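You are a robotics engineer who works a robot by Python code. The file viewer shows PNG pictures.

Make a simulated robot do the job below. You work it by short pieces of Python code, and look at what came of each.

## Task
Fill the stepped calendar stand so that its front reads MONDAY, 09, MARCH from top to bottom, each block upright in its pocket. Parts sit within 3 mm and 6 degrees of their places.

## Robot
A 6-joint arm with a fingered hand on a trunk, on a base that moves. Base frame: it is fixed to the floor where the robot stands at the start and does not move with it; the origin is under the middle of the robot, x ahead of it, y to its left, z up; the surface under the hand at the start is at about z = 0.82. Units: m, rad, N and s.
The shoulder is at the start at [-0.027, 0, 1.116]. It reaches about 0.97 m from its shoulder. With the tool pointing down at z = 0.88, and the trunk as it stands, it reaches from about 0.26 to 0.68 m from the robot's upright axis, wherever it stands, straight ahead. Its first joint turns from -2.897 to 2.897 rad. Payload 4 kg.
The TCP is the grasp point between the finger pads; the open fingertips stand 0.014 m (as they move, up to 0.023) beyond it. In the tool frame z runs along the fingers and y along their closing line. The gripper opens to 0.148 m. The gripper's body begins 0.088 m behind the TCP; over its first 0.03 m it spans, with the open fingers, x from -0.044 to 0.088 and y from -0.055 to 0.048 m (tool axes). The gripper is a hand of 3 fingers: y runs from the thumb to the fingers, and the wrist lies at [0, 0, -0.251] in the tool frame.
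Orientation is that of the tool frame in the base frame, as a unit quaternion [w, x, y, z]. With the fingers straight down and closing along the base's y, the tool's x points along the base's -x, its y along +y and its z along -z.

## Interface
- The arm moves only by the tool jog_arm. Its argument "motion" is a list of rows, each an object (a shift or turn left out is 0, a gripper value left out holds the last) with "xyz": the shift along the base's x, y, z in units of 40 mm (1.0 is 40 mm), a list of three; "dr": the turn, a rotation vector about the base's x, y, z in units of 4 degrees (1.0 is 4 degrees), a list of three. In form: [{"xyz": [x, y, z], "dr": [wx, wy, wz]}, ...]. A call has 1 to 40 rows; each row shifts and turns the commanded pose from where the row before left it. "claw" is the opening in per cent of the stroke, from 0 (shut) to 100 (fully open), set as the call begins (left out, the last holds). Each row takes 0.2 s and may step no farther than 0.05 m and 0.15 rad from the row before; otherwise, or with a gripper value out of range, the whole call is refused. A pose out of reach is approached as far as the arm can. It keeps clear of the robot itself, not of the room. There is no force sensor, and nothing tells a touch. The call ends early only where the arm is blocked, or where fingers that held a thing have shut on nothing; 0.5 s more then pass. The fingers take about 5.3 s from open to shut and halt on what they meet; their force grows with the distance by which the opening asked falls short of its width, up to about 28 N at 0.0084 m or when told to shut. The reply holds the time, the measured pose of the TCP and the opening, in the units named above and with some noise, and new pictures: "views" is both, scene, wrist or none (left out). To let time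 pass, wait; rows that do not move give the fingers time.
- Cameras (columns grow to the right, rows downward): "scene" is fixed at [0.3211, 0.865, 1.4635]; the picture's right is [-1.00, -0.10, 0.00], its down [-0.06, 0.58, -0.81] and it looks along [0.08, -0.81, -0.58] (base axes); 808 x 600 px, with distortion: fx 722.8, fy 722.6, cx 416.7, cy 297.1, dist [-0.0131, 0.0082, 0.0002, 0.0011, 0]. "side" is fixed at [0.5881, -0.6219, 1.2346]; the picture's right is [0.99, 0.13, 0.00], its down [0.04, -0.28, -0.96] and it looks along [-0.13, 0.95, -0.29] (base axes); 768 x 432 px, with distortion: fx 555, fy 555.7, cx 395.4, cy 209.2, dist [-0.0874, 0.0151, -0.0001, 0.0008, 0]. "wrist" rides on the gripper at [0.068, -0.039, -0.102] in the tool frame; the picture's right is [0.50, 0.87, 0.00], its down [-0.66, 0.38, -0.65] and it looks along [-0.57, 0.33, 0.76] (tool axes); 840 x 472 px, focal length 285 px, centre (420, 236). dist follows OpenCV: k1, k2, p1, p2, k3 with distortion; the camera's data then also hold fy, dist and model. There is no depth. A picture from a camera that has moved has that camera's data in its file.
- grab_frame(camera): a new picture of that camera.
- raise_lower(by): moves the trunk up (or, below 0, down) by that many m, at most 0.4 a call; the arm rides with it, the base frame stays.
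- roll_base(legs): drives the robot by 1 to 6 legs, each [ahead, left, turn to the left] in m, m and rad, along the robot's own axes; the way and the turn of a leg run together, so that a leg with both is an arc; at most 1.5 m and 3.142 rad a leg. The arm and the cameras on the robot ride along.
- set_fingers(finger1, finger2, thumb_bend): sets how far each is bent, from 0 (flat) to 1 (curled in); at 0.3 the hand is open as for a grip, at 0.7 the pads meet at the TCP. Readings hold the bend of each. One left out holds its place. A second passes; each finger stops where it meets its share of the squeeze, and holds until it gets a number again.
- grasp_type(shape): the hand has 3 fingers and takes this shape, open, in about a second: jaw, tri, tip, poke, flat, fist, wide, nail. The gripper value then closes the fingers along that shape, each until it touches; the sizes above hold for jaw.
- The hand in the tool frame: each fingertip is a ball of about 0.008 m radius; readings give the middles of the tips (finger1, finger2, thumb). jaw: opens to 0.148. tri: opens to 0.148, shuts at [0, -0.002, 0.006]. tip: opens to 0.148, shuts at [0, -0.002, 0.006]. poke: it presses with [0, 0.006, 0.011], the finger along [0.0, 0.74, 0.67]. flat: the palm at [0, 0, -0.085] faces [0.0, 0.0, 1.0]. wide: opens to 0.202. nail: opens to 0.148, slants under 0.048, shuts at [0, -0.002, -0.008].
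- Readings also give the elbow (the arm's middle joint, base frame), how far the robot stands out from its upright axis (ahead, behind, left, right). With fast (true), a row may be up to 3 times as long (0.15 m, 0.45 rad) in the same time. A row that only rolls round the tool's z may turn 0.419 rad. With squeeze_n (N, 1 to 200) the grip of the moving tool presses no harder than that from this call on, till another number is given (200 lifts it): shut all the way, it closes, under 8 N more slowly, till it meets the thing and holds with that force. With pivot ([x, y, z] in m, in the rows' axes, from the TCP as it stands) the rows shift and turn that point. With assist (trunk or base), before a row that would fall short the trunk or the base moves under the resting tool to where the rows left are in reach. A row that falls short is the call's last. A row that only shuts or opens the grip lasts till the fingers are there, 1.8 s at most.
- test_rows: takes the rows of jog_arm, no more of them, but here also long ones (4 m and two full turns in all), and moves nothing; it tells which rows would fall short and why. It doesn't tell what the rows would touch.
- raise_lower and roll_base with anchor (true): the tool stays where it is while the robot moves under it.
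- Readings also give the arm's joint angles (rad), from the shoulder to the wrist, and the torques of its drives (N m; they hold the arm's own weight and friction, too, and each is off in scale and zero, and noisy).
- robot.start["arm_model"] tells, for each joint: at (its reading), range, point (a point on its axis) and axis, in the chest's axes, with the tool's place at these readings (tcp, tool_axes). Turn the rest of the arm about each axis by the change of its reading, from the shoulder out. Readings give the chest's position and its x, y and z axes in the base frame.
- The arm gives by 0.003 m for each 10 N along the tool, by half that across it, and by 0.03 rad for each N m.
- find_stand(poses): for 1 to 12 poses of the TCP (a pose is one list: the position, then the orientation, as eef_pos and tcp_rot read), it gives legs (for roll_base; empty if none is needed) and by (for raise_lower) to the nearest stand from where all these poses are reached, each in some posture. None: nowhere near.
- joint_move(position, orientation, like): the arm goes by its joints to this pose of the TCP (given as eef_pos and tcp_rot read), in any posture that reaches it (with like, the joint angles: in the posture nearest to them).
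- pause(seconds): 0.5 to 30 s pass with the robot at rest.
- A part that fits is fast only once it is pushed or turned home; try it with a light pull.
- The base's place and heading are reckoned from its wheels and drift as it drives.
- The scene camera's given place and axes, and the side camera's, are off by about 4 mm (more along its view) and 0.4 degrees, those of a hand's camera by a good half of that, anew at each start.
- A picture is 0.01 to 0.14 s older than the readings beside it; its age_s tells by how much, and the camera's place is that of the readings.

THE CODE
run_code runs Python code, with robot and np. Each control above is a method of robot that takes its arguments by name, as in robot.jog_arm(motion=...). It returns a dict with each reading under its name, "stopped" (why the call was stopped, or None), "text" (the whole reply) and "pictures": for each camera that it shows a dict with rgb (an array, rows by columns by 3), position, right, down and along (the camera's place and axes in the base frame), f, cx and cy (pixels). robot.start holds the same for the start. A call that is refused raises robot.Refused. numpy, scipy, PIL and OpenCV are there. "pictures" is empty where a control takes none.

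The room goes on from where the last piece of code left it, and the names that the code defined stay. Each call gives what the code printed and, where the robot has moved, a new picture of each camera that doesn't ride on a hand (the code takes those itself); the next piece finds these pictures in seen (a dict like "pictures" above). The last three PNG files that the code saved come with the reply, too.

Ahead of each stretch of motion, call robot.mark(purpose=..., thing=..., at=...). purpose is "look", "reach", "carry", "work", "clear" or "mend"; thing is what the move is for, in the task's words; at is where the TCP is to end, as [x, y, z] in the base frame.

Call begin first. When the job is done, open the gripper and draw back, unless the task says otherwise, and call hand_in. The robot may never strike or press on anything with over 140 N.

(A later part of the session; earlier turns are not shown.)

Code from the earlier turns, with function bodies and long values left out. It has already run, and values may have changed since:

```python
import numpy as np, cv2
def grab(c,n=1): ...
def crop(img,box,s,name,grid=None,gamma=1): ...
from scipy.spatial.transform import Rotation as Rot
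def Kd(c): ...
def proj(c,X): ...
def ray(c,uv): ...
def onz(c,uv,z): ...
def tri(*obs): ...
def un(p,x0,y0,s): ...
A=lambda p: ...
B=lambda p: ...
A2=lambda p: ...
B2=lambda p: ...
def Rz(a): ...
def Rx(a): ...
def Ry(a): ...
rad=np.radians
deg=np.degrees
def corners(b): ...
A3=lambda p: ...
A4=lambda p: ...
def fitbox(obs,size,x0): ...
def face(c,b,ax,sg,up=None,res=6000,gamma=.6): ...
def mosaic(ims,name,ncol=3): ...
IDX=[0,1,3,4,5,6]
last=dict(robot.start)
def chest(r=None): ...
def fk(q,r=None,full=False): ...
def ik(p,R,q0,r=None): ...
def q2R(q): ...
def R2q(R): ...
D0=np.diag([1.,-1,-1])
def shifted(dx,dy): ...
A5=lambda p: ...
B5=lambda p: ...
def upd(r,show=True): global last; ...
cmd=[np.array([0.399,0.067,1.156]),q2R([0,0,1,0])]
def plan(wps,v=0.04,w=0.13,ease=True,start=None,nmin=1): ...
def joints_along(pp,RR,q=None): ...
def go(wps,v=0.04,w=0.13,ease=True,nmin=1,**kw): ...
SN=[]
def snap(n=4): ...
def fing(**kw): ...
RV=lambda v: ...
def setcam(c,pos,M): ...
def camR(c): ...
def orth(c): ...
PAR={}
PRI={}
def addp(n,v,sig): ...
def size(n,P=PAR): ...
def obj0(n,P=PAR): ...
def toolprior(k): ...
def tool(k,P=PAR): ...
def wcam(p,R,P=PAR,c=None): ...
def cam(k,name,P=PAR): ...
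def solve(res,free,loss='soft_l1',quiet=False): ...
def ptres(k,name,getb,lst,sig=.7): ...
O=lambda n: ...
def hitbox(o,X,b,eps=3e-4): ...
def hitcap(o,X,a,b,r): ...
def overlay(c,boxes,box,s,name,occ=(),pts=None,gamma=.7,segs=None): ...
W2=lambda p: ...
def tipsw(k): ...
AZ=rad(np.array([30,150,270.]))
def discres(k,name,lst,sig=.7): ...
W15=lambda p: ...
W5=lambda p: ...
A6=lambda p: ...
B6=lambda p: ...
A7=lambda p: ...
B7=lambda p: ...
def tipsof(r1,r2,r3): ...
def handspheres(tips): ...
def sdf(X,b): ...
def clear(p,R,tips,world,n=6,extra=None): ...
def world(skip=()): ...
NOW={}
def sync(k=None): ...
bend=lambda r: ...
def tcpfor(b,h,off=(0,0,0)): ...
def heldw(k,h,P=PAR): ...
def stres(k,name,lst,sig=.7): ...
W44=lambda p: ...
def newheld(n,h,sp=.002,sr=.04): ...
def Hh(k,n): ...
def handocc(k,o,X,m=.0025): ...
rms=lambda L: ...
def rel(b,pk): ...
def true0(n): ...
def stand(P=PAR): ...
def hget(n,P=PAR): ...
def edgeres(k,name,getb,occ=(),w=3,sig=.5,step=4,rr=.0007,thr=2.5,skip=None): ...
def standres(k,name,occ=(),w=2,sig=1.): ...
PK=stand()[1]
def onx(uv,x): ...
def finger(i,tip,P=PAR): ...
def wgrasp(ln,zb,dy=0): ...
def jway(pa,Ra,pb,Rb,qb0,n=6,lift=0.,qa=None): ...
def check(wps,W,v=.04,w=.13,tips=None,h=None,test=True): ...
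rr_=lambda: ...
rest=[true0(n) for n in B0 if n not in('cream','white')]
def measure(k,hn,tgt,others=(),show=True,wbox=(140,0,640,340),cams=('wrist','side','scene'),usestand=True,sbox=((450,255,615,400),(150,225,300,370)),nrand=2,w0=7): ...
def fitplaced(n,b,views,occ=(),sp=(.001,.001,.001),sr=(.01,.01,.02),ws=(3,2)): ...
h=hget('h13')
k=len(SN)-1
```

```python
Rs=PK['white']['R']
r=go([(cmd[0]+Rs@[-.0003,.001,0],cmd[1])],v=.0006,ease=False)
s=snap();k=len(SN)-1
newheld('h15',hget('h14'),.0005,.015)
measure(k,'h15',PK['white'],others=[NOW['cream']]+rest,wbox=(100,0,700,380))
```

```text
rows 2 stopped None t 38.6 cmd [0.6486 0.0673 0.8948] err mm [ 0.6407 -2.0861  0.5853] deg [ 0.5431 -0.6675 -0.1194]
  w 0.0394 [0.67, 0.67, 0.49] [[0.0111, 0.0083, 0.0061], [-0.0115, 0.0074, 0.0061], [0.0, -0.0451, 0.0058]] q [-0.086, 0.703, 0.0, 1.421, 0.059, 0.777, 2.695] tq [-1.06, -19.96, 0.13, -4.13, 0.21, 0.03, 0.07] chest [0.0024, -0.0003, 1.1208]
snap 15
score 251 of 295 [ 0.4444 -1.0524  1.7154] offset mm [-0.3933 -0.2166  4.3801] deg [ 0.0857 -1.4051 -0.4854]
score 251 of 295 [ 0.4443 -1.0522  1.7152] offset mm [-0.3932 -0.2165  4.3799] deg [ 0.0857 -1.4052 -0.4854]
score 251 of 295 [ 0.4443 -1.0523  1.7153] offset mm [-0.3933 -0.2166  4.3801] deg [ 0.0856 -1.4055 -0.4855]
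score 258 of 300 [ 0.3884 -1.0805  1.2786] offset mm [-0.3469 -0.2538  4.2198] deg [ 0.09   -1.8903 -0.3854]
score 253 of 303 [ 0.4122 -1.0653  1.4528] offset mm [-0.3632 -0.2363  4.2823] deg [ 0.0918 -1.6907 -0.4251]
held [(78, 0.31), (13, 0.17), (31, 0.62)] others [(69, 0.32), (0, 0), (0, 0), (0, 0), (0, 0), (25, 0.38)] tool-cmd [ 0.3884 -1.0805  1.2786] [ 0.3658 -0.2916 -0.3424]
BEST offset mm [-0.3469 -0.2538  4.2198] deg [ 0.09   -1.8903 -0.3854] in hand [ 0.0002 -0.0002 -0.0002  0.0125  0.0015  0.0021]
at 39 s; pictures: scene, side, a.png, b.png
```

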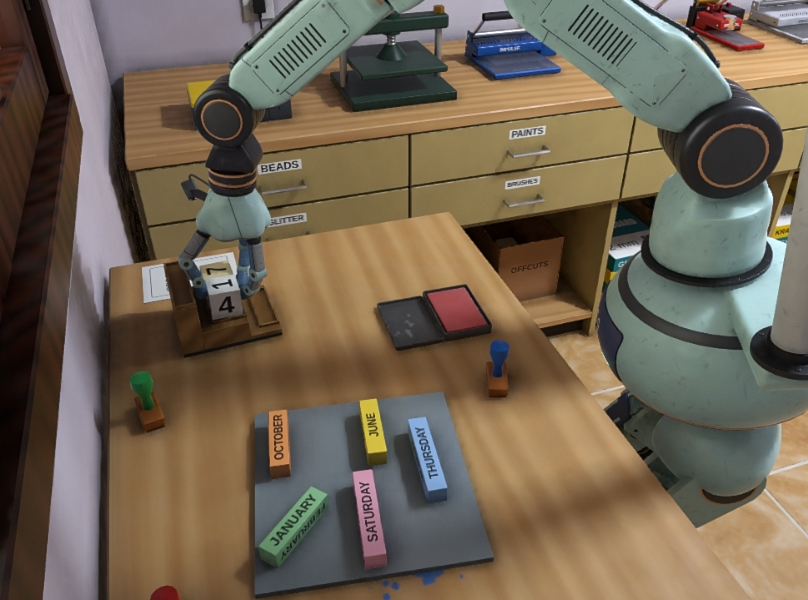

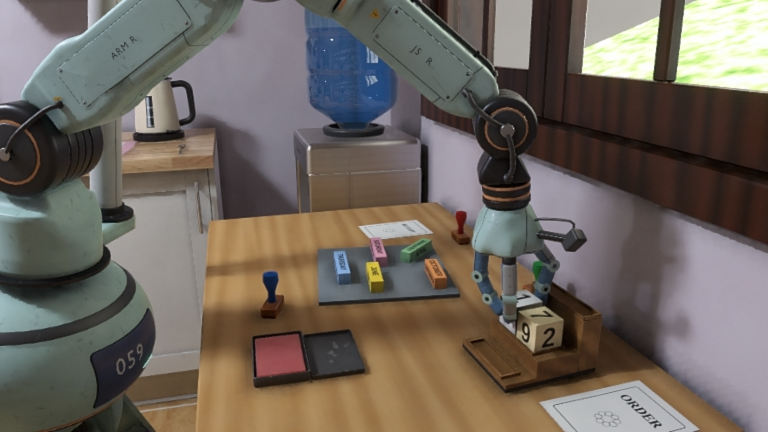

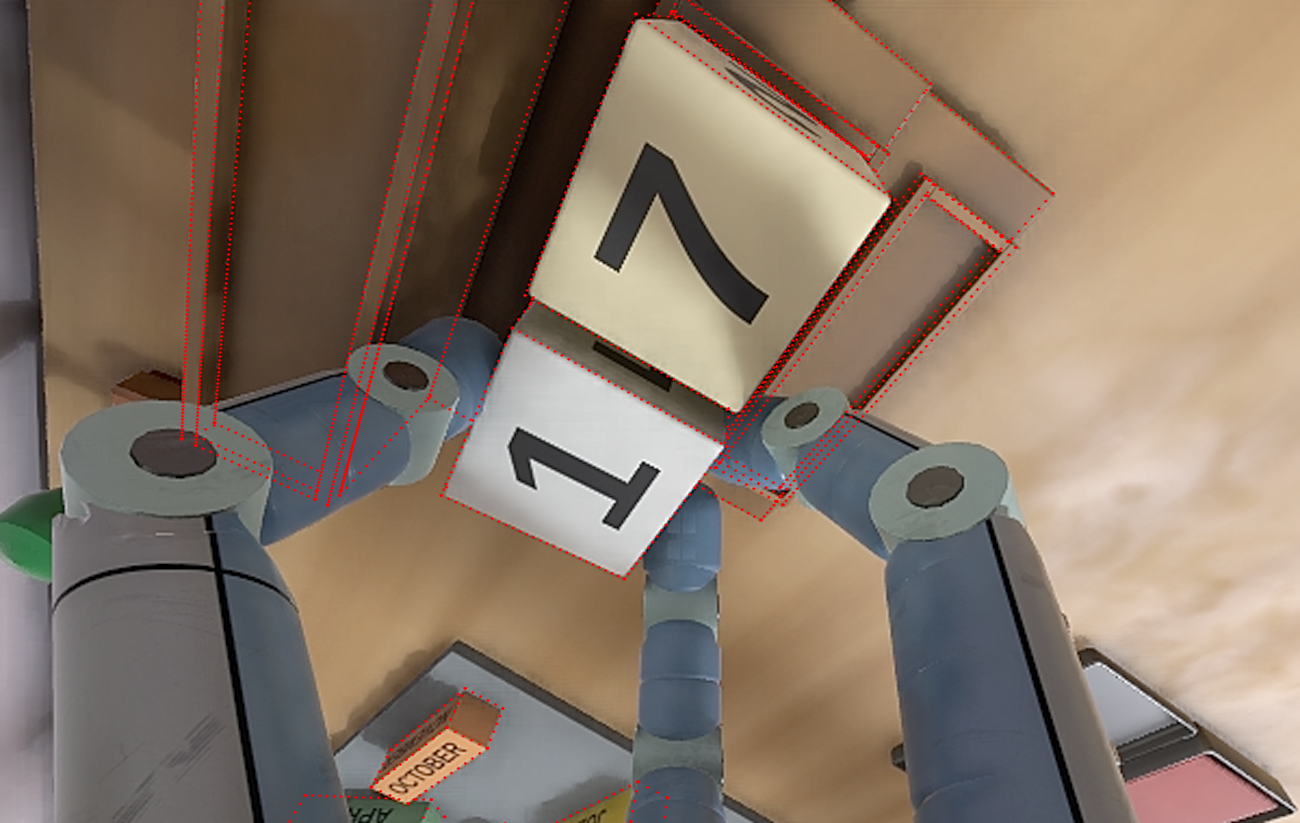

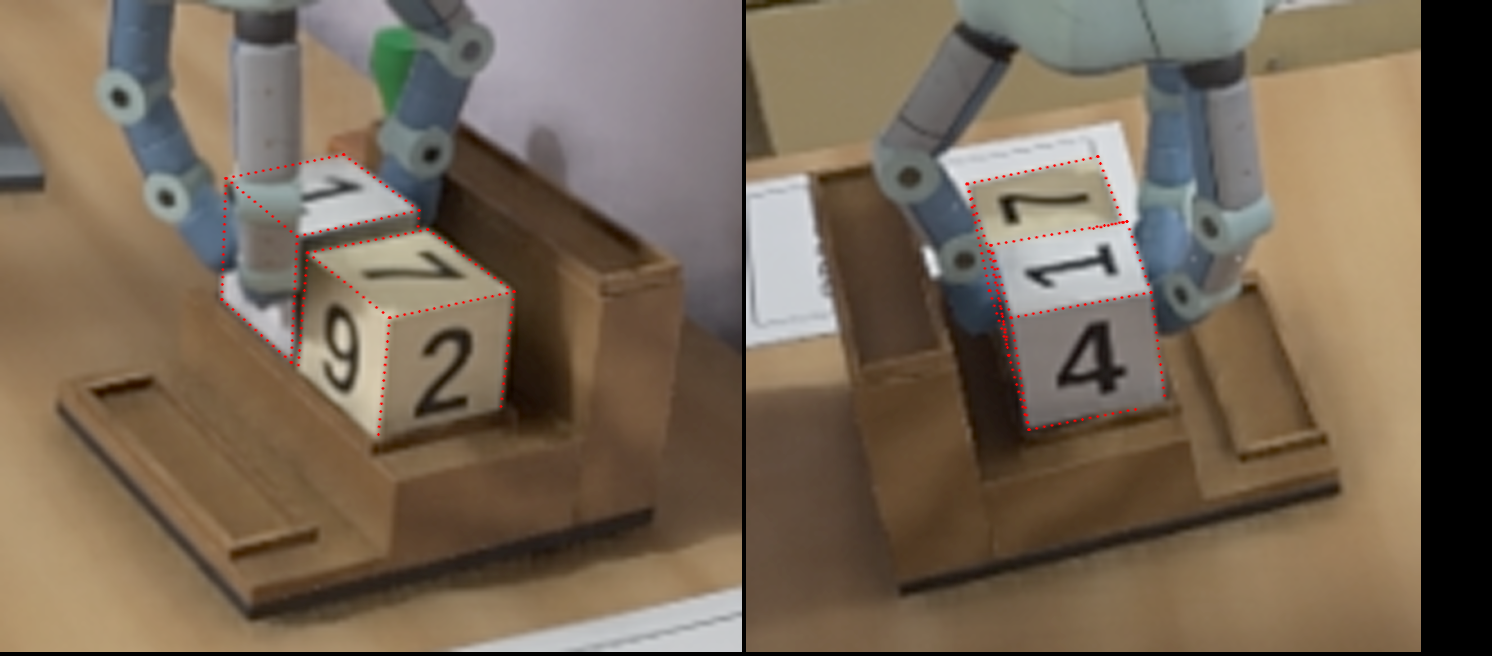

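```python
r=go([(cmd[0]+Rs@[-.0008,.0001,0],cmd[1])],v=.0006,ease=False)
s=snap();k=len(SN)-1
newheld('h16',hget('h15'),.0005,.015)
measure(k,'h16',PK['white'],others=[NOW['cream']]+rest,wbox=(100,0,700,380))
```

```text
rows 2 stopped None t 39.2 cmd [0.6478 0.067  0.8948] err mm [ 1.1959 -1.9039  0.1853] deg [ 0.4745 -0.7738  0.1307]
  w 0.0394 [0.67, 0.67, 0.49] [[0.0111, 0.0083, 0.0061], [-0.0115, 0.0074, 0.0061], [0.0, -0.0451, 0.0058]] q [-0.086, 0.703, 0.0, 1.424, 0.063, 0.773, 2.684] tq [-0.58, -20.28, 0.09, -4.21, 0.23, 0.05, 0.01] chest [0.0023, -0.0003, 1.1208]
snap 16
score 241 of 288 [ 0.8132 -0.5426  1.3692] offset mm [-0.5853  0.2099  4.2221] deg [ 0.141  -1.7617 -0.4918]
score 241 of 288 [ 0.813  -0.5431  1.3683] offset mm [-0.5855  0.2093  4.2217] deg [ 0.1404 -1.7629 -0.4916]
score 242 of 288 [ 0.8138 -0.5417  1.3683] offset mm [-0.5845  0.2097  4.2213] deg [ 0.1405 -1.761  -0.4926]
score 250 of 292 [ 0.7629 -0.5689  0.9333] offset mm [-0.5221  0.1725  4.0658] deg [ 0.1381 -2.3051 -0.3919]
score 249 of 291 [ 0.7594 -0.5661  0.9211] offset mm [-0.521   0.1746  4.0618] deg [ 0.1365 -2.3194 -0.3893]
held [(79, 0.3), (13, 0.19), (30, 0.4)] others [(64, 0.35), (0, 0), (0, 0), (0, 0), (0, 0), (24, 0.45)] tool-cmd [ 0.7629 -0.5689  0.9333] [ 0.4055 -0.3622 -0.2677]
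BEST offset mm [-0.5221  0.1725  4.0658] deg [ 0.1381 -2.3051 -0.3919] in hand [-0.     -0.0001 -0.0002  0.0059 -0.0006  0.0014]
at 39 s; pictures: scene, side, a.png, b.png
```

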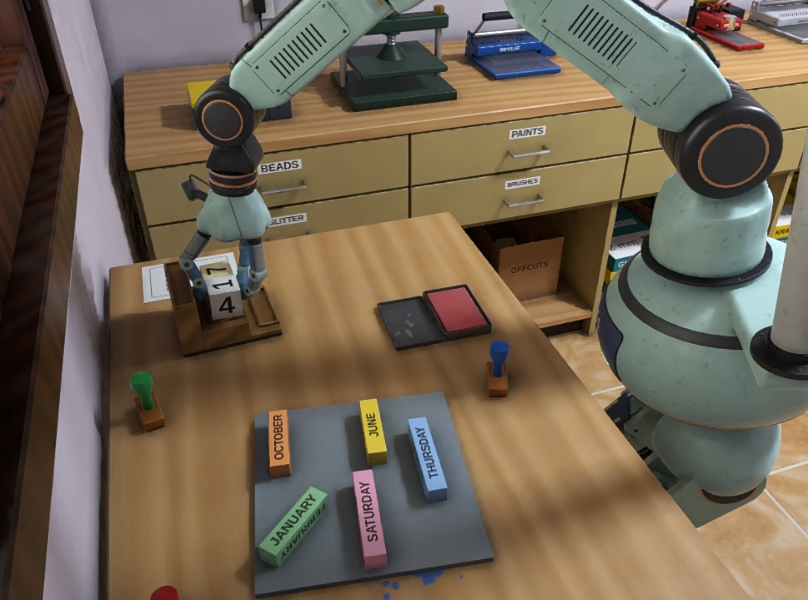

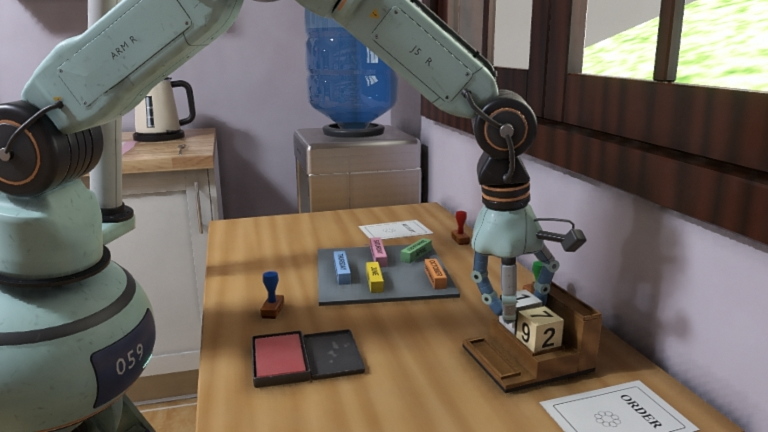

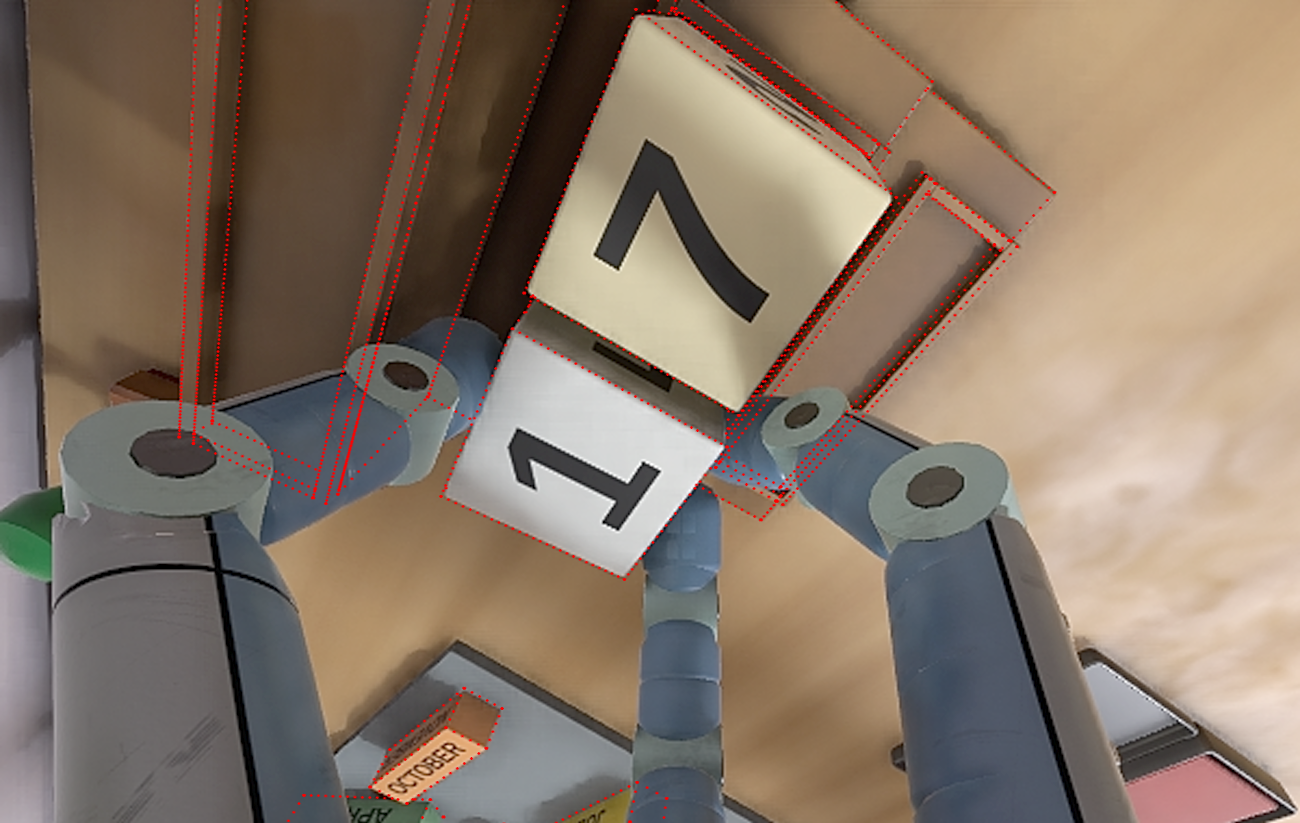

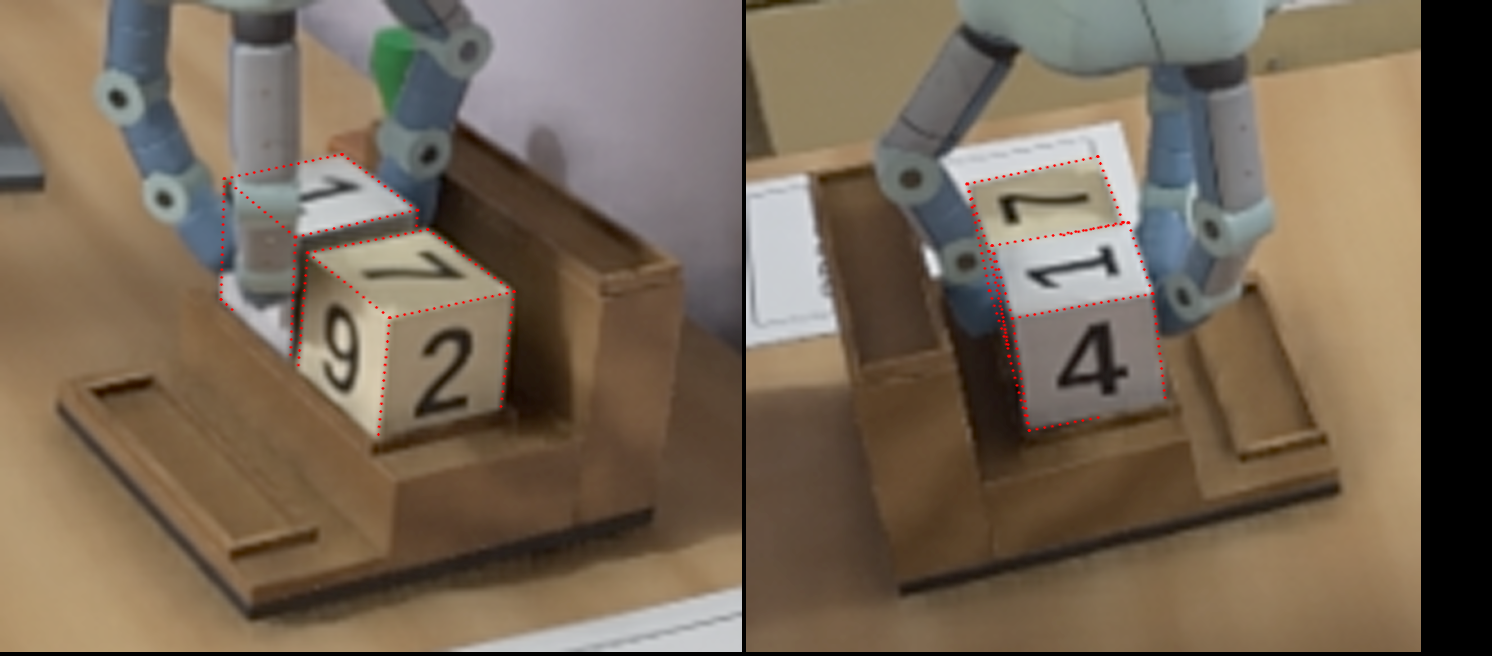

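```python
r=go([(cmd[0]+Rs@[0,-.0003,.0014],cmd[1]),(cmd[0]+Rs@[-.0005,-.0005,.0017],Rz(rad(.2))@cmd[1])],v=.001,ease=False)
s=snap();k=len(SN)-1
newheld('h17',hget('h16'),.0005,.015)
measure(k,'h17',PK['white'],others=[NOW['cream']]+rest,wbox=(100,0,700,380),show=False)
def bott(b,pk): C=corners(b); C=C[np.argsort(C[:,2])[:4]]; L=(C-pk['c'])@pk['R']; return np.c_[np.sign(L[:,:2]),(L-np.c_[np.sign(L[:,:2]),-np.ones(4)]*pk['s']/2)*1e3].round(2)
print(bott(Hh(k,'h17')(PAR),PK['white']))
crop(s['scene']['rgb'],(195,260,265,330),12,'a.png',gamma=.6)
```

```text
rows 3 stopped None t 40.0 cmd [0.6476 0.0663 0.8965] err mm [ 1.2072 -1.2291 -1.0147] deg [ 0.3797 -0.709  -0.1701]
  w 0.0394 [0.67, 0.67, 0.49] [[0.0111, 0.0083, 0.0061], [-0.0115, 0.0074, 0.0061], [0.0, -0.0451, 0.0058]] q [-0.086, 0.702, 0.0, 1.422, 0.061, 0.777, 2.684] tq [-0.22, -21.84, 0.14, -5.37, 0.06, -0.11, 0.11] chest [0.0025, -0.0002, 1.1208]
snap 17
score 241 of 284 [ 0.8014  0.1077 -0.6348] offset mm [-0.8384  0.4311  3.6721] deg [-0.0774 -1.4822 -0.0629]
score 241 of 284 [ 0.8014  0.1077 -0.6348] offset mm [-0.8384  0.4311  3.6721] deg [-0.0774 -1.4822 -0.0629]
score 241 of 284 [ 0.8014  0.1077 -0.6348] offset mm [-0.8385  0.431   3.6721] deg [-0.0773 -1.4821 -0.063 ]
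score 246 of 286 [ 0.7456  0.0674 -1.0767] offset mm [-0.7729  0.392   3.516 ] deg [-0.0766 -2.0629  0.0345]
score 246 of 286 [ 0.7455  0.0673 -1.0772] offset mm [-0.7728  0.3919  3.5158] deg [-0.0767 -2.0635  0.0347]
held [(79, 0.36), (13, 0.19), (30, 0.41)] others [(62, 0.32), (0, 0), (0, 0), (0, 0), (0, 0), (23, 0.28)] tool-cmd [ 0.7456  0.0674 -1.0767] [ 0.4079 -0.3401 -0.0883]
BEST offset mm [-0.7729  0.392   3.516 ] deg [-0.0766 -2.0629  0.0345] in hand [-0.      0.      0.0002 -0.004   0.0039 -0.0011]
[[-1.    1.   -0.02  0.35  2.75]
 [-1.   -1.    0.    0.35  2.81]
 [ 1.    1.   -0.05  0.38  4.25]
 [ 1.   -1.   -0.02  0.38  4.31]]
at 40 s; pictures: scene, side, a.png
```

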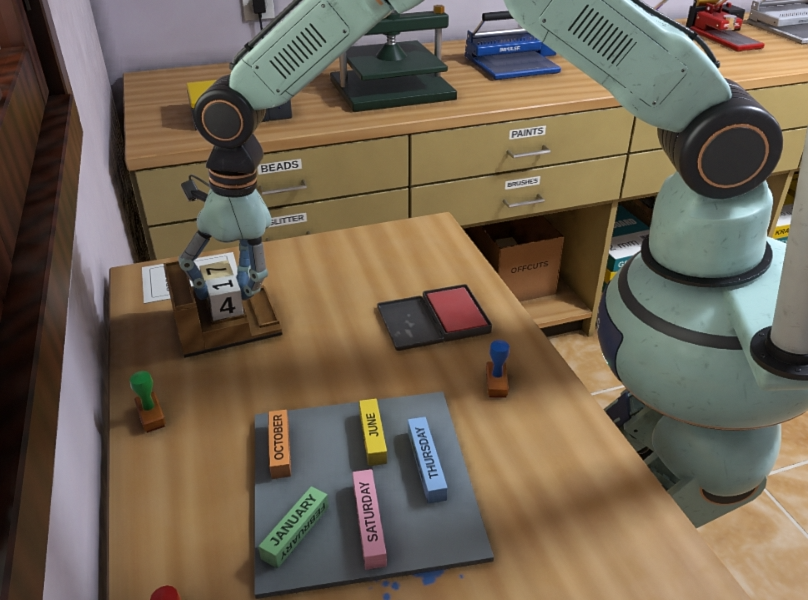

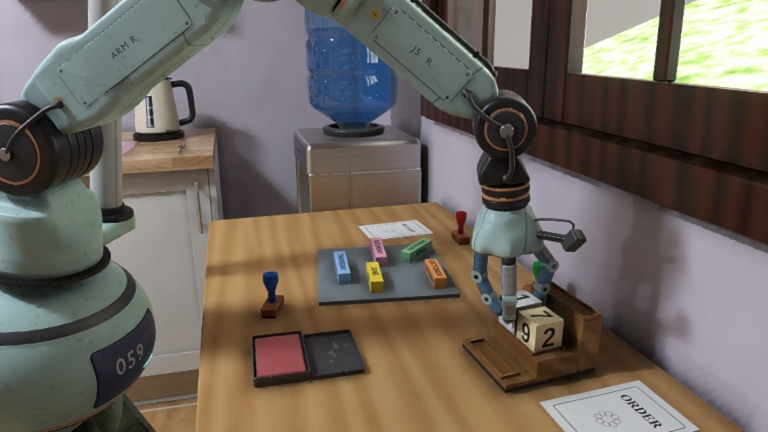

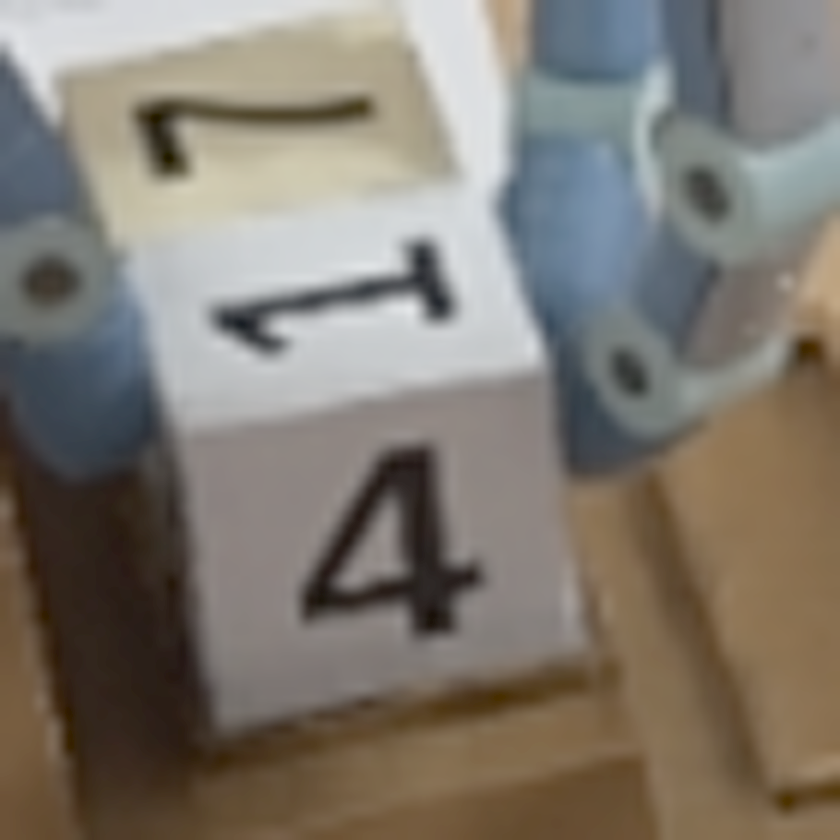

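```python
def about(p,R,pt,rv): Q=RV(rv); return pt+Q@(p-pt),Q@R
b=Hh(17,'h17')(PAR); pt=b['c']-[0,0,.019]
p2,R2=about(cmd[0],cmd[1],pt,Rs@[0,rad(1.2),0])
r=go([(cmd[0]+Rs@[0,-.0001,-.0018],cmd[1]),(p2+Rs@[0,-.0002,-.0036],R2)],v=.0012,ease=False)
s=snap();k=len(SN)-1
newheld('h18',hget('h17'),.0005,.015)
measure(k,'h18',PK['white'],others=[NOW['cream']]+rest,wbox=(100,0,700,380),show=False)
print(bott(Hh(k,'h18')(PAR),PK['white']))
for t in (tipsof(.019,.021,.048),tipsof(.021,.021,.049),tipsof(.025,.025,.049)): print(clear(*tool(k),t,dict(world(['white']),w=Hh(k,'h18')(PAR)),7))
```

```text
rows 3 stopped None t 41.0 cmd [0.6483 0.0665 0.8933] err mm [ 0.4024 -1.1721 -0.3287] deg [ 0.4916 -0.7174 -0.0029]
  w 0.0394 [0.67, 0.67, 0.49] [[0.0111, 0.0083, 0.0061], [-0.0115, 0.0074, 0.0061], [0.0, -0.0451, 0.0058]] q [-0.089, 0.719, 0.0, 1.398, 0.047, 0.803, 2.7] tq [-0.52, -22.37, 0.06, -5.18, 0.02, -0.22, 0.12] chest [0.0026, -0.0003, 1.1208]
snap 18
score 247 of 292 [ 0.7652 -0.2737 -0.0594] offset mm [-0.7168 -0.0262  0.616 ] deg [ 0.1637  0.1099 -0.0974]
score 247 of 292 [ 0.7652 -0.2736 -0.0593] offset mm [-0.7168 -0.0261  0.616 ] deg [ 0.1638  0.1099 -0.0974]
score 247 of 292 [ 0.7651 -0.2736 -0.0595] offset mm [-0.7167 -0.0261  0.6159] deg [ 0.1638  0.1097 -0.0973]
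score 248 of 293 [ 0.768  -0.2761 -0.0592] offset mm [-0.7167 -0.0313  0.6161] deg [ 0.164   0.1114 -0.0959]
score 247 of 292 [ 0.7682 -0.2758 -0.0597] offset mm [-0.7171 -0.0313  0.6157] deg [ 0.1635  0.1139 -0.0953]
held [(76, 0.26), (13, 0.26), (35, 0.59)] others [(69, 0.38), (0, 0), (0, 0), (0, 0), (0, 0), (22, 0.4)] tool-cmd [ 0.768  -0.2761 -0.0592] [ 0.1748  0.2662 -0.2492]
BEST offset mm [-0.7167 -0.0313  0.6161] deg [ 0.164   0.1114 -0.0959] in hand [-0.0001  0.0001  0.0001 -0.0057 -0.003  -0.0001]
[[ 1.   -1.   -0.79 -0.01  0.52]
 [-1.   -1.   -0.79  0.06  0.6 ]
 [ 1.    1.   -0.72 -0.01  0.64]
 [-1.    1.   -0.72  0.06  0.72]]
[(-1.2, 'f1tip', 'w'), (-1.1, 'thdist', 'topF'), (-0.1, 'thdist', 's3'), (0.4, 'f2tip', 'w'), (0.5, 'thtip', 'w'), (1.1, 'f1tip', 'cream'), (1.6, 'thdist', 'w')]
[(-1.9, 'thdist', 'topF'), (-1.0, 'thdist', 's3'), (-0.1, 'f1tip', 'w'), (0.4, 'f2tip', 'w'), (1.0, 'f1tip', 'cream'), (1.5, 'thtip', 'w'), (1.6, 'thtip', 's3')]
[(-1.9, 'thdist', 'topF'), (-1.0, 'thdist', 's3'), (1.5, 'thtip', 'w'), (1.6, 'thtip', 's3'), (2.1, 'f1tip', 'cream'), (2.3, 'thmid', 'topF'), (2.4, 'f2tip', 'w')]
at 41 s; pictures: scene, side
```

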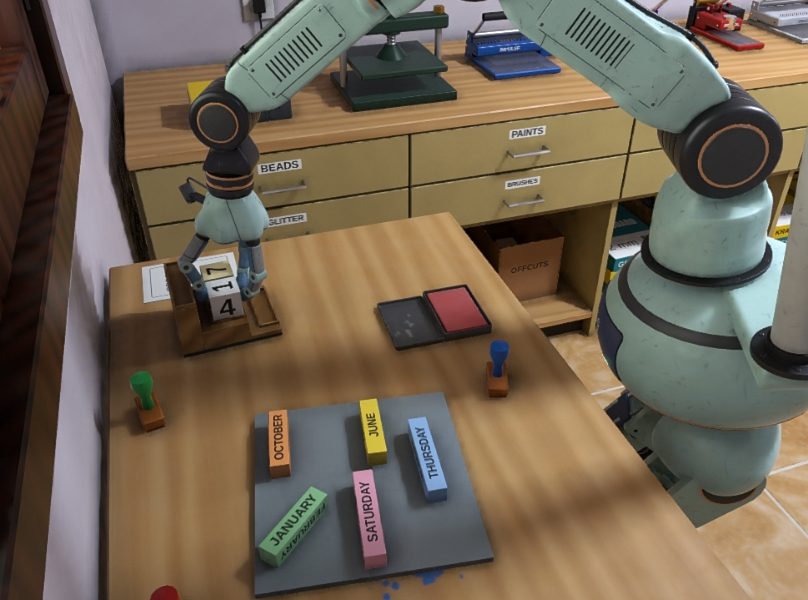

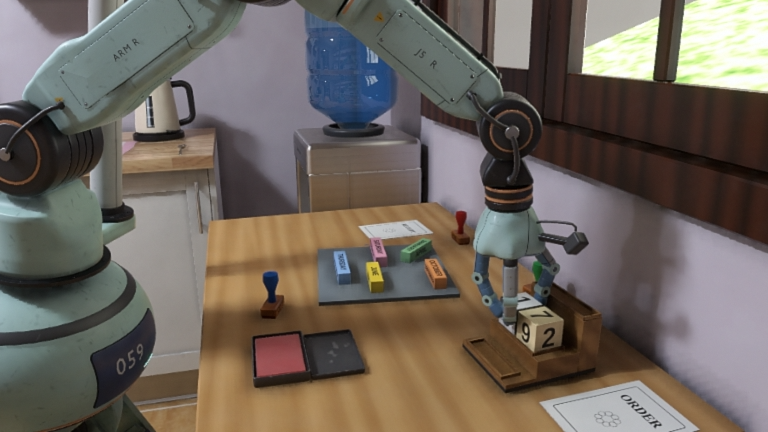

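```python
sync(18)
robot.mark(purpose='clear',thing='number cube with the 0',at=(cmd[0]+[0,0,.045]).round(4).tolist())
r=fing(finger1=bend(.032),finger2=bend(.032),thumb_bend=bend(.0468)); print(rr_())
s=snap();k=len(SN)-1
crop(s['wrist']['rgb'],(200,40,620,340),3,'a.png',gamma=.7)
crop(s['scene']['rgb'],(175,245,285,335),8,'b.png',gamma=.6)
Wd=world()
overlay(cam(k,'scene'),[Wd[n] for n in('pad','tray','stampB','stampG')],(100,240,560,600),3,'c.png')
```

```text
fingers None 42.3 0.0545 [0.57, 0.57, 0.49] [[0.0274, 0.0169, 0.0069], [-0.0271, 0.0159, 0.0056], [0.0001, -0.047, 0.0062]] err [-0.1657 -0.7961  0.1305] [-0.14, -21.49, 0.2, -4.85, 0.06, 0.0, 0.08]
[0.0322, 0.0314, 0.047]
snap 19
at 42 s; pictures: scene, side, a.png, b.png, c.png
```

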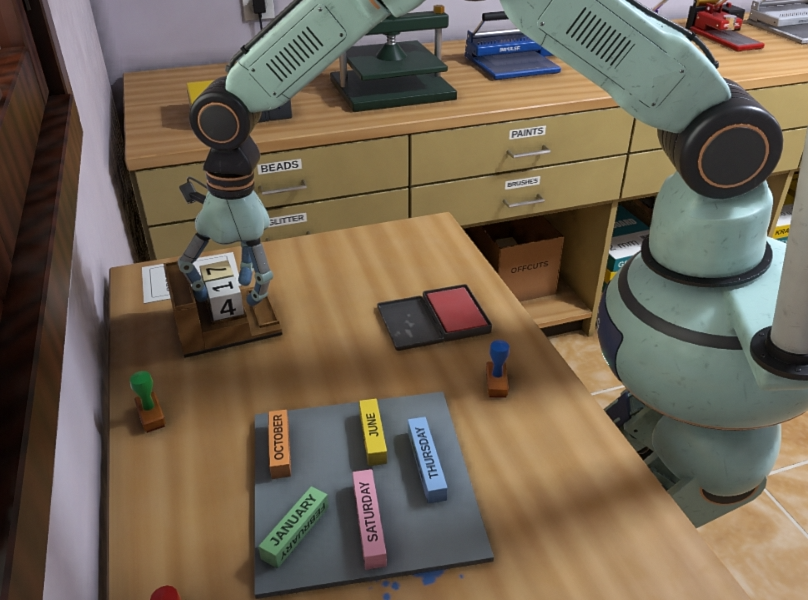

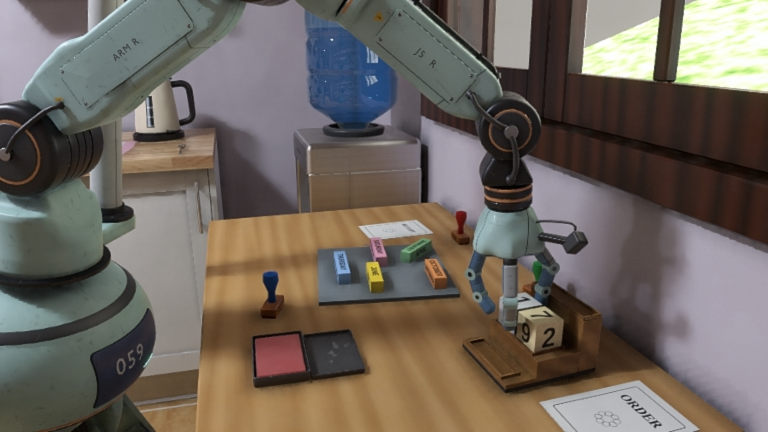

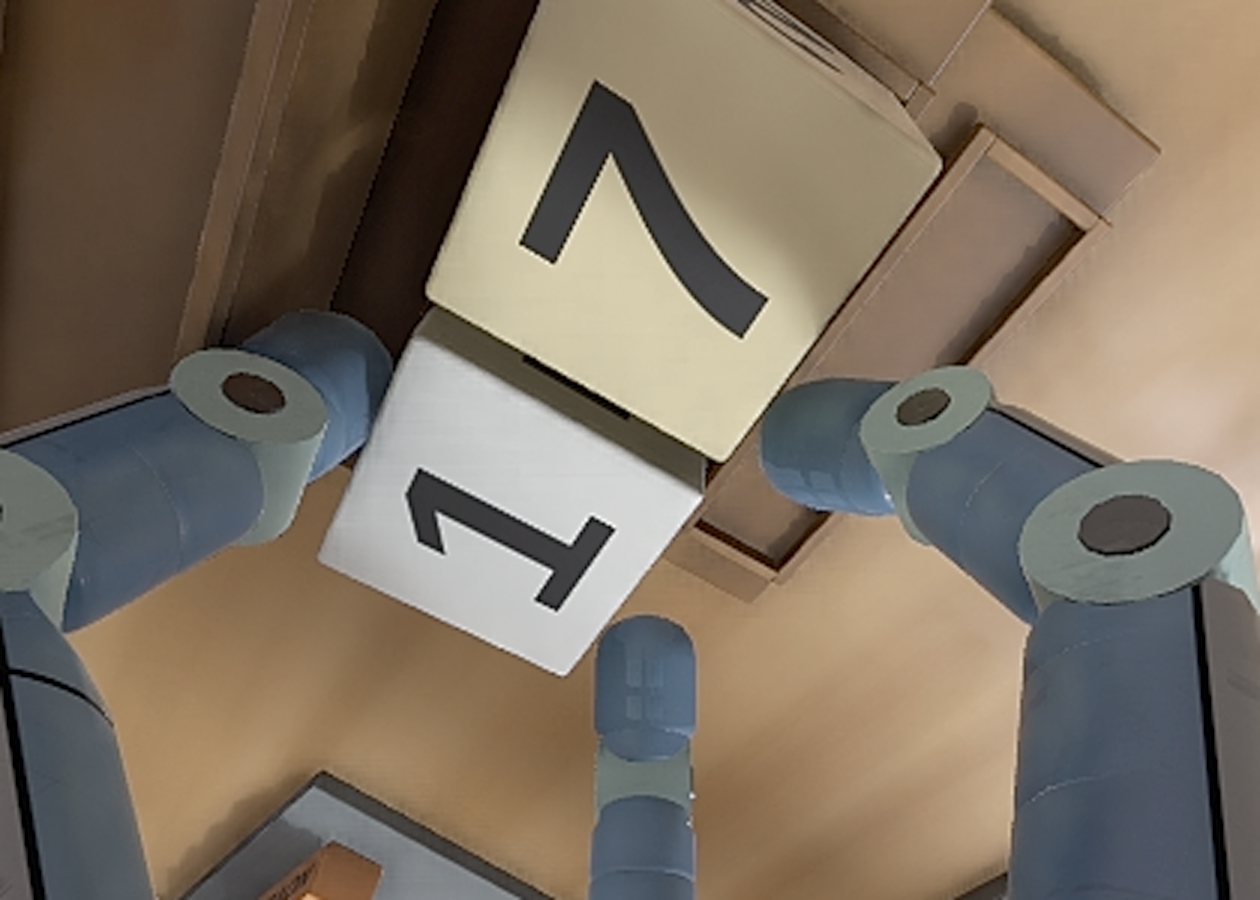

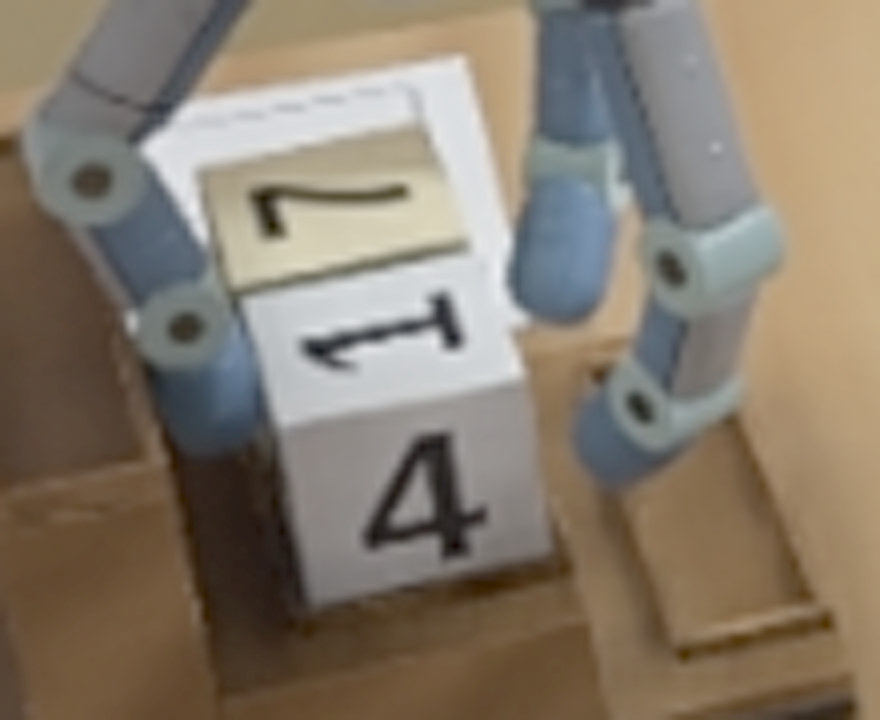

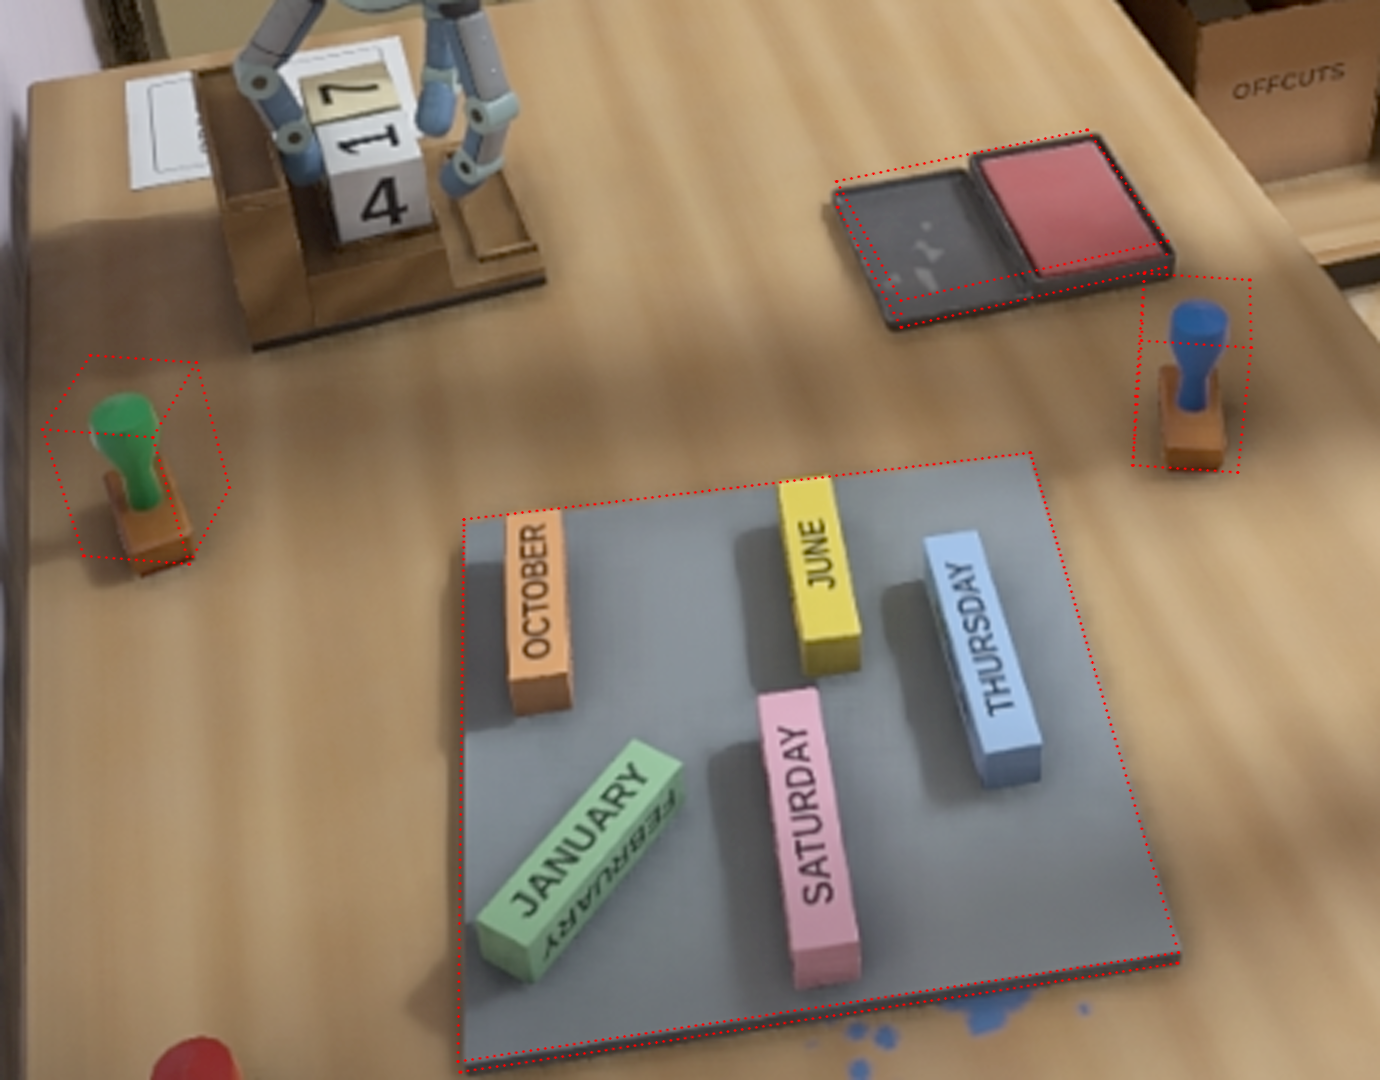

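```python
r=go([(cmd[0]+[0,0,.035],cmd[1])],v=.012)
NOW['white']=PK['white']
e1=np.array([np.cos(AZ[0]),np.sin(AZ[0]),0])
RPIN=Rz(rad(30))@D0
def pinch(c,Rb,tilt,rr,off=(0,0,0)):
    R=Rb@Ry(rad(-tilt))@RPIN; return c+Rb@np.array(off)-R@(-e1*rr/2+[0,0,.006]),R
bb=true0('blue'); OPEN=tipsof(.082,.082,.082)
pg,Rg=pinch(bb['c'],bb['R'],0,.0715,(0,0,.0007))
print(clear(pg,Rg,OPEN,world(),6),clear(pg,Rg,tipsof(.067,.07,.07),world(['blue']),5))
Wd=world(['blue'])
for x,y,az in((.53,.135,30),(.535,.14,33),(.54,.145,28),(.52,.13,36)):
    c=np.array([x,y,PAR['st'][2]+.011]);q=[0,.9,0,2.1,2.4,1.3,-1]
    print(x,y,az)
    for t in(78,60,45,30,15,0):
        p,R=pinch(c,Rz(rad(az)),t,.0715);q,e=ik(p,R,q);print('  ',t,q[IDX].round(2),round(e,4),[c_ for c_ in clear(p,R,OPEN,Wd,12) if not(c_[2]=='table' and c_[1][2:] in('tip','dist','mid'))][:3])
```

```text
rows 3 stopped None t 43.2 cmd [0.6491 0.0662 0.9283] err mm [ 0.5343 -0.5961 -0.2695] deg [ 0.2565 -1.083   0.2399]
  w 0.0549 [0.56, 0.56, 0.5] [[0.0284, 0.0174, 0.0067], [-0.0299, 0.0171, 0.0077], [-0.0001, -0.0457, 0.0056]] q [-0.089, 0.665, 0.0, 1.386, 0.044, 0.867, 2.705] tq [-0.18, -20.75, 0.19, -5.72, 0.12, -0.07, 0.07] chest [0.0024, -0.0002, 1.1208]
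[(4.0, 'f1tip', 'tray'), (4.0, 'f2tip', 'tray'), (4.0, 'thtip', 'tray'), (5.6, 'f2dist', 'blue'), (5.8, 'thdist', 'blue'), (8.2, 'f2tip', 'blue')] [(4.0, 'f1tip', 'tray'), (4.0, 'f2tip', 'tray'), (4.0, 'thtip', 'tray'), (8.5, 'f1tip', 'table'), (8.5, 'f2tip', 'table')]
0.53 0.135 30
   78 [-0.04  0.92  2.36  2.67  1.61 -2.23] 0.0 [(8.7, 'body', 'pad'), (12.7, 'thtip', 'tray'), (14.2, 'thprox', 'table')]
   60 [-0.1   0.69  2.36  2.73  1.09 -2.13] 0.0 [(13.1, 'thtip', 'tray'), (17.5, 'thdist', 'tray'), (17.6, 'f2tip', 's1')]
   45 [-0.15  0.57  2.27  2.72  0.63 -2.03] 0.0 [(13.5, 'thtip', 'tray'), (18.3, 'thdist', 'tray'), (18.6, 'f2tip', 's1')]
   30 [-0.2   0.54  2.1   2.37  0.19 -1.62] 0.0 [(13.8, 'thtip', 'tray'), (19.2, 'thdist', 'tray'), (19.5, 'f2tip', 's1')]
   15 [-0.3   0.59  1.92  2.86 -0.23 -2.06] 0.0177 [(14.2, 'thtip', 'tray'), (19.8, 'thdist', 'tray'), (20.0, 'f2tip', 's1')]
   0 [-0.34  0.69  1.68  2.86 -0.62 -2.06] 0.0243 [(14.6, 'thtip', 'tray'), (20.1, 'f2tip', 's1'), (20.1, 'thdist', 'tray')]
0.535 0.14 33
   78 [-0.02  0.92  2.33  2.6   1.57 -2.22] 0.0 [(7.0, 'f2tip', 's1'), (10.3, 'thtip', 'tray'), (11.0, 'body', 'pad')]
   60 [-0.08  0.69  2.33  2.66  1.06 -2.12] 0.0 [(8.3, 'f2tip', 's1'), (10.8, 'thtip', 'tray'), (15.7, 'thdist', 'tray')]
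   45 [-0.14  0.58  2.24  2.63  0.61 -1.99] 0.0 [(9.2, 'f2tip', 's1'), (11.2, 'thtip', 'tray'), (15.8, 'f2dist', 's1')]
   30 [-0.2   0.55  2.08  2.18  0.19 -1.48] 0.0 [(9.9, 'f2tip', 's1'), (11.7, 'thtip', 'tray'), (15.1, 'f2dist', 's1')]
   15 [-0.31  0.59  1.9   2.86 -0.24 -2.1 ] 0.0203 [(10.4, 'f2tip', 's1'), (12.1, 'thtip', 'tray'), (14.1, 'f2dist', 's1')]
   0 [-0.35  0.7   1.65  2.86 -0.63 -2.1 ] 0.0246 [(10.6, 'f2tip', 's1'), (12.5, 'thtip', 'tray'), (12.9, 'f2dist', 's1')]
0.54 0.145 28
   78 [-0.1   0.92  2.34  2.76  1.59 -2.2 ] 0.0 [(5.1, 'thtip', 'tray'), (7.5, 'f2tip', 's1'), (8.8, 'thdist', 'tray')]
   60 [-0.14  0.69  2.34  2.81  1.07 -2.13] 0.0 [(5.5, 'thtip', 'tray'), (8.8, 'f2tip', 's1'), (10.1, 'thdist', 'tray')]
   45 [-0.19  0.58  2.24  2.79  0.6  -2.04] 0.0 [(5.9, 'thtip', 'tray'), (9.7, 'f2tip', 's1'), (11.4, 'thdist', 'tray')]
   30 [-0.23  0.55  2.06  2.45  0.16 -1.65] 0.0 [(6.3, 'thtip', 'tray'), (10.4, 'f2tip', 's1'), (12.7, 'thdist', 'tray')]
   15 [-0.31  0.61  1.87  2.86 -0.25 -2.01] 0.0164 [(6.8, 'thtip', 'tray'), (10.9, 'f2tip', 's1'), (13.8, 'thdist', 'tray')]
   0 [-0.35  0.72  1.62  2.86 -0.65 -2.02] 0.0253 [(7.4, 'thtip', 'tray'), (11.0, 'f2tip', 's1'), (13.3, 'f2dist', 's1')]
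0.52 0.13 36
   78 [ 0.04  0.92  2.35  2.49  1.58 -2.25] 0.0 [(7.1, 'body', 'pad'), (14.2, 'thprox', 'table'), (14.3, 'f2prox', 'table')]
   60 [-0.03  0.69  2.36  2.56  1.09 -2.13] 0.0 [(17.7, 'thtip', 'tray'), (21.4, 'f2tip', 's1'), (22.7, 'thdist', 'tray')]
   45 [-0.1   0.57  2.28  2.53  0.65 -1.98] 0.0 [(18.2, 'thtip', 'tray'), (22.4, 'f2tip', 's1'), (23.3, 'thdist', 'tray')]
   30 [-0.18  0.53  2.12  2.14  0.24 -1.51] 0.0 [(18.6, 'thtip', 'tray'), (23.2, 'f2tip', 's1'), (23.8, 'thdist', 'tray')]
   15 [-0.24  0.58  1.92  0.25  0.28  0.42] 0.0 [(19.0, 'thtip', 'tray'), (23.7, 'f2tip', 's1'), (24.1, 'thdist', 'tray')]
   0 [-0.28  0.69  1.67 -0.07  0.65  0.75] 0.0 [(19.4, 'thtip', 'tray'), (23.9, 'f2tip', 's1'), (24.1, 'thdist', 'tray')]
at 43 s; pictures: scene, side
```

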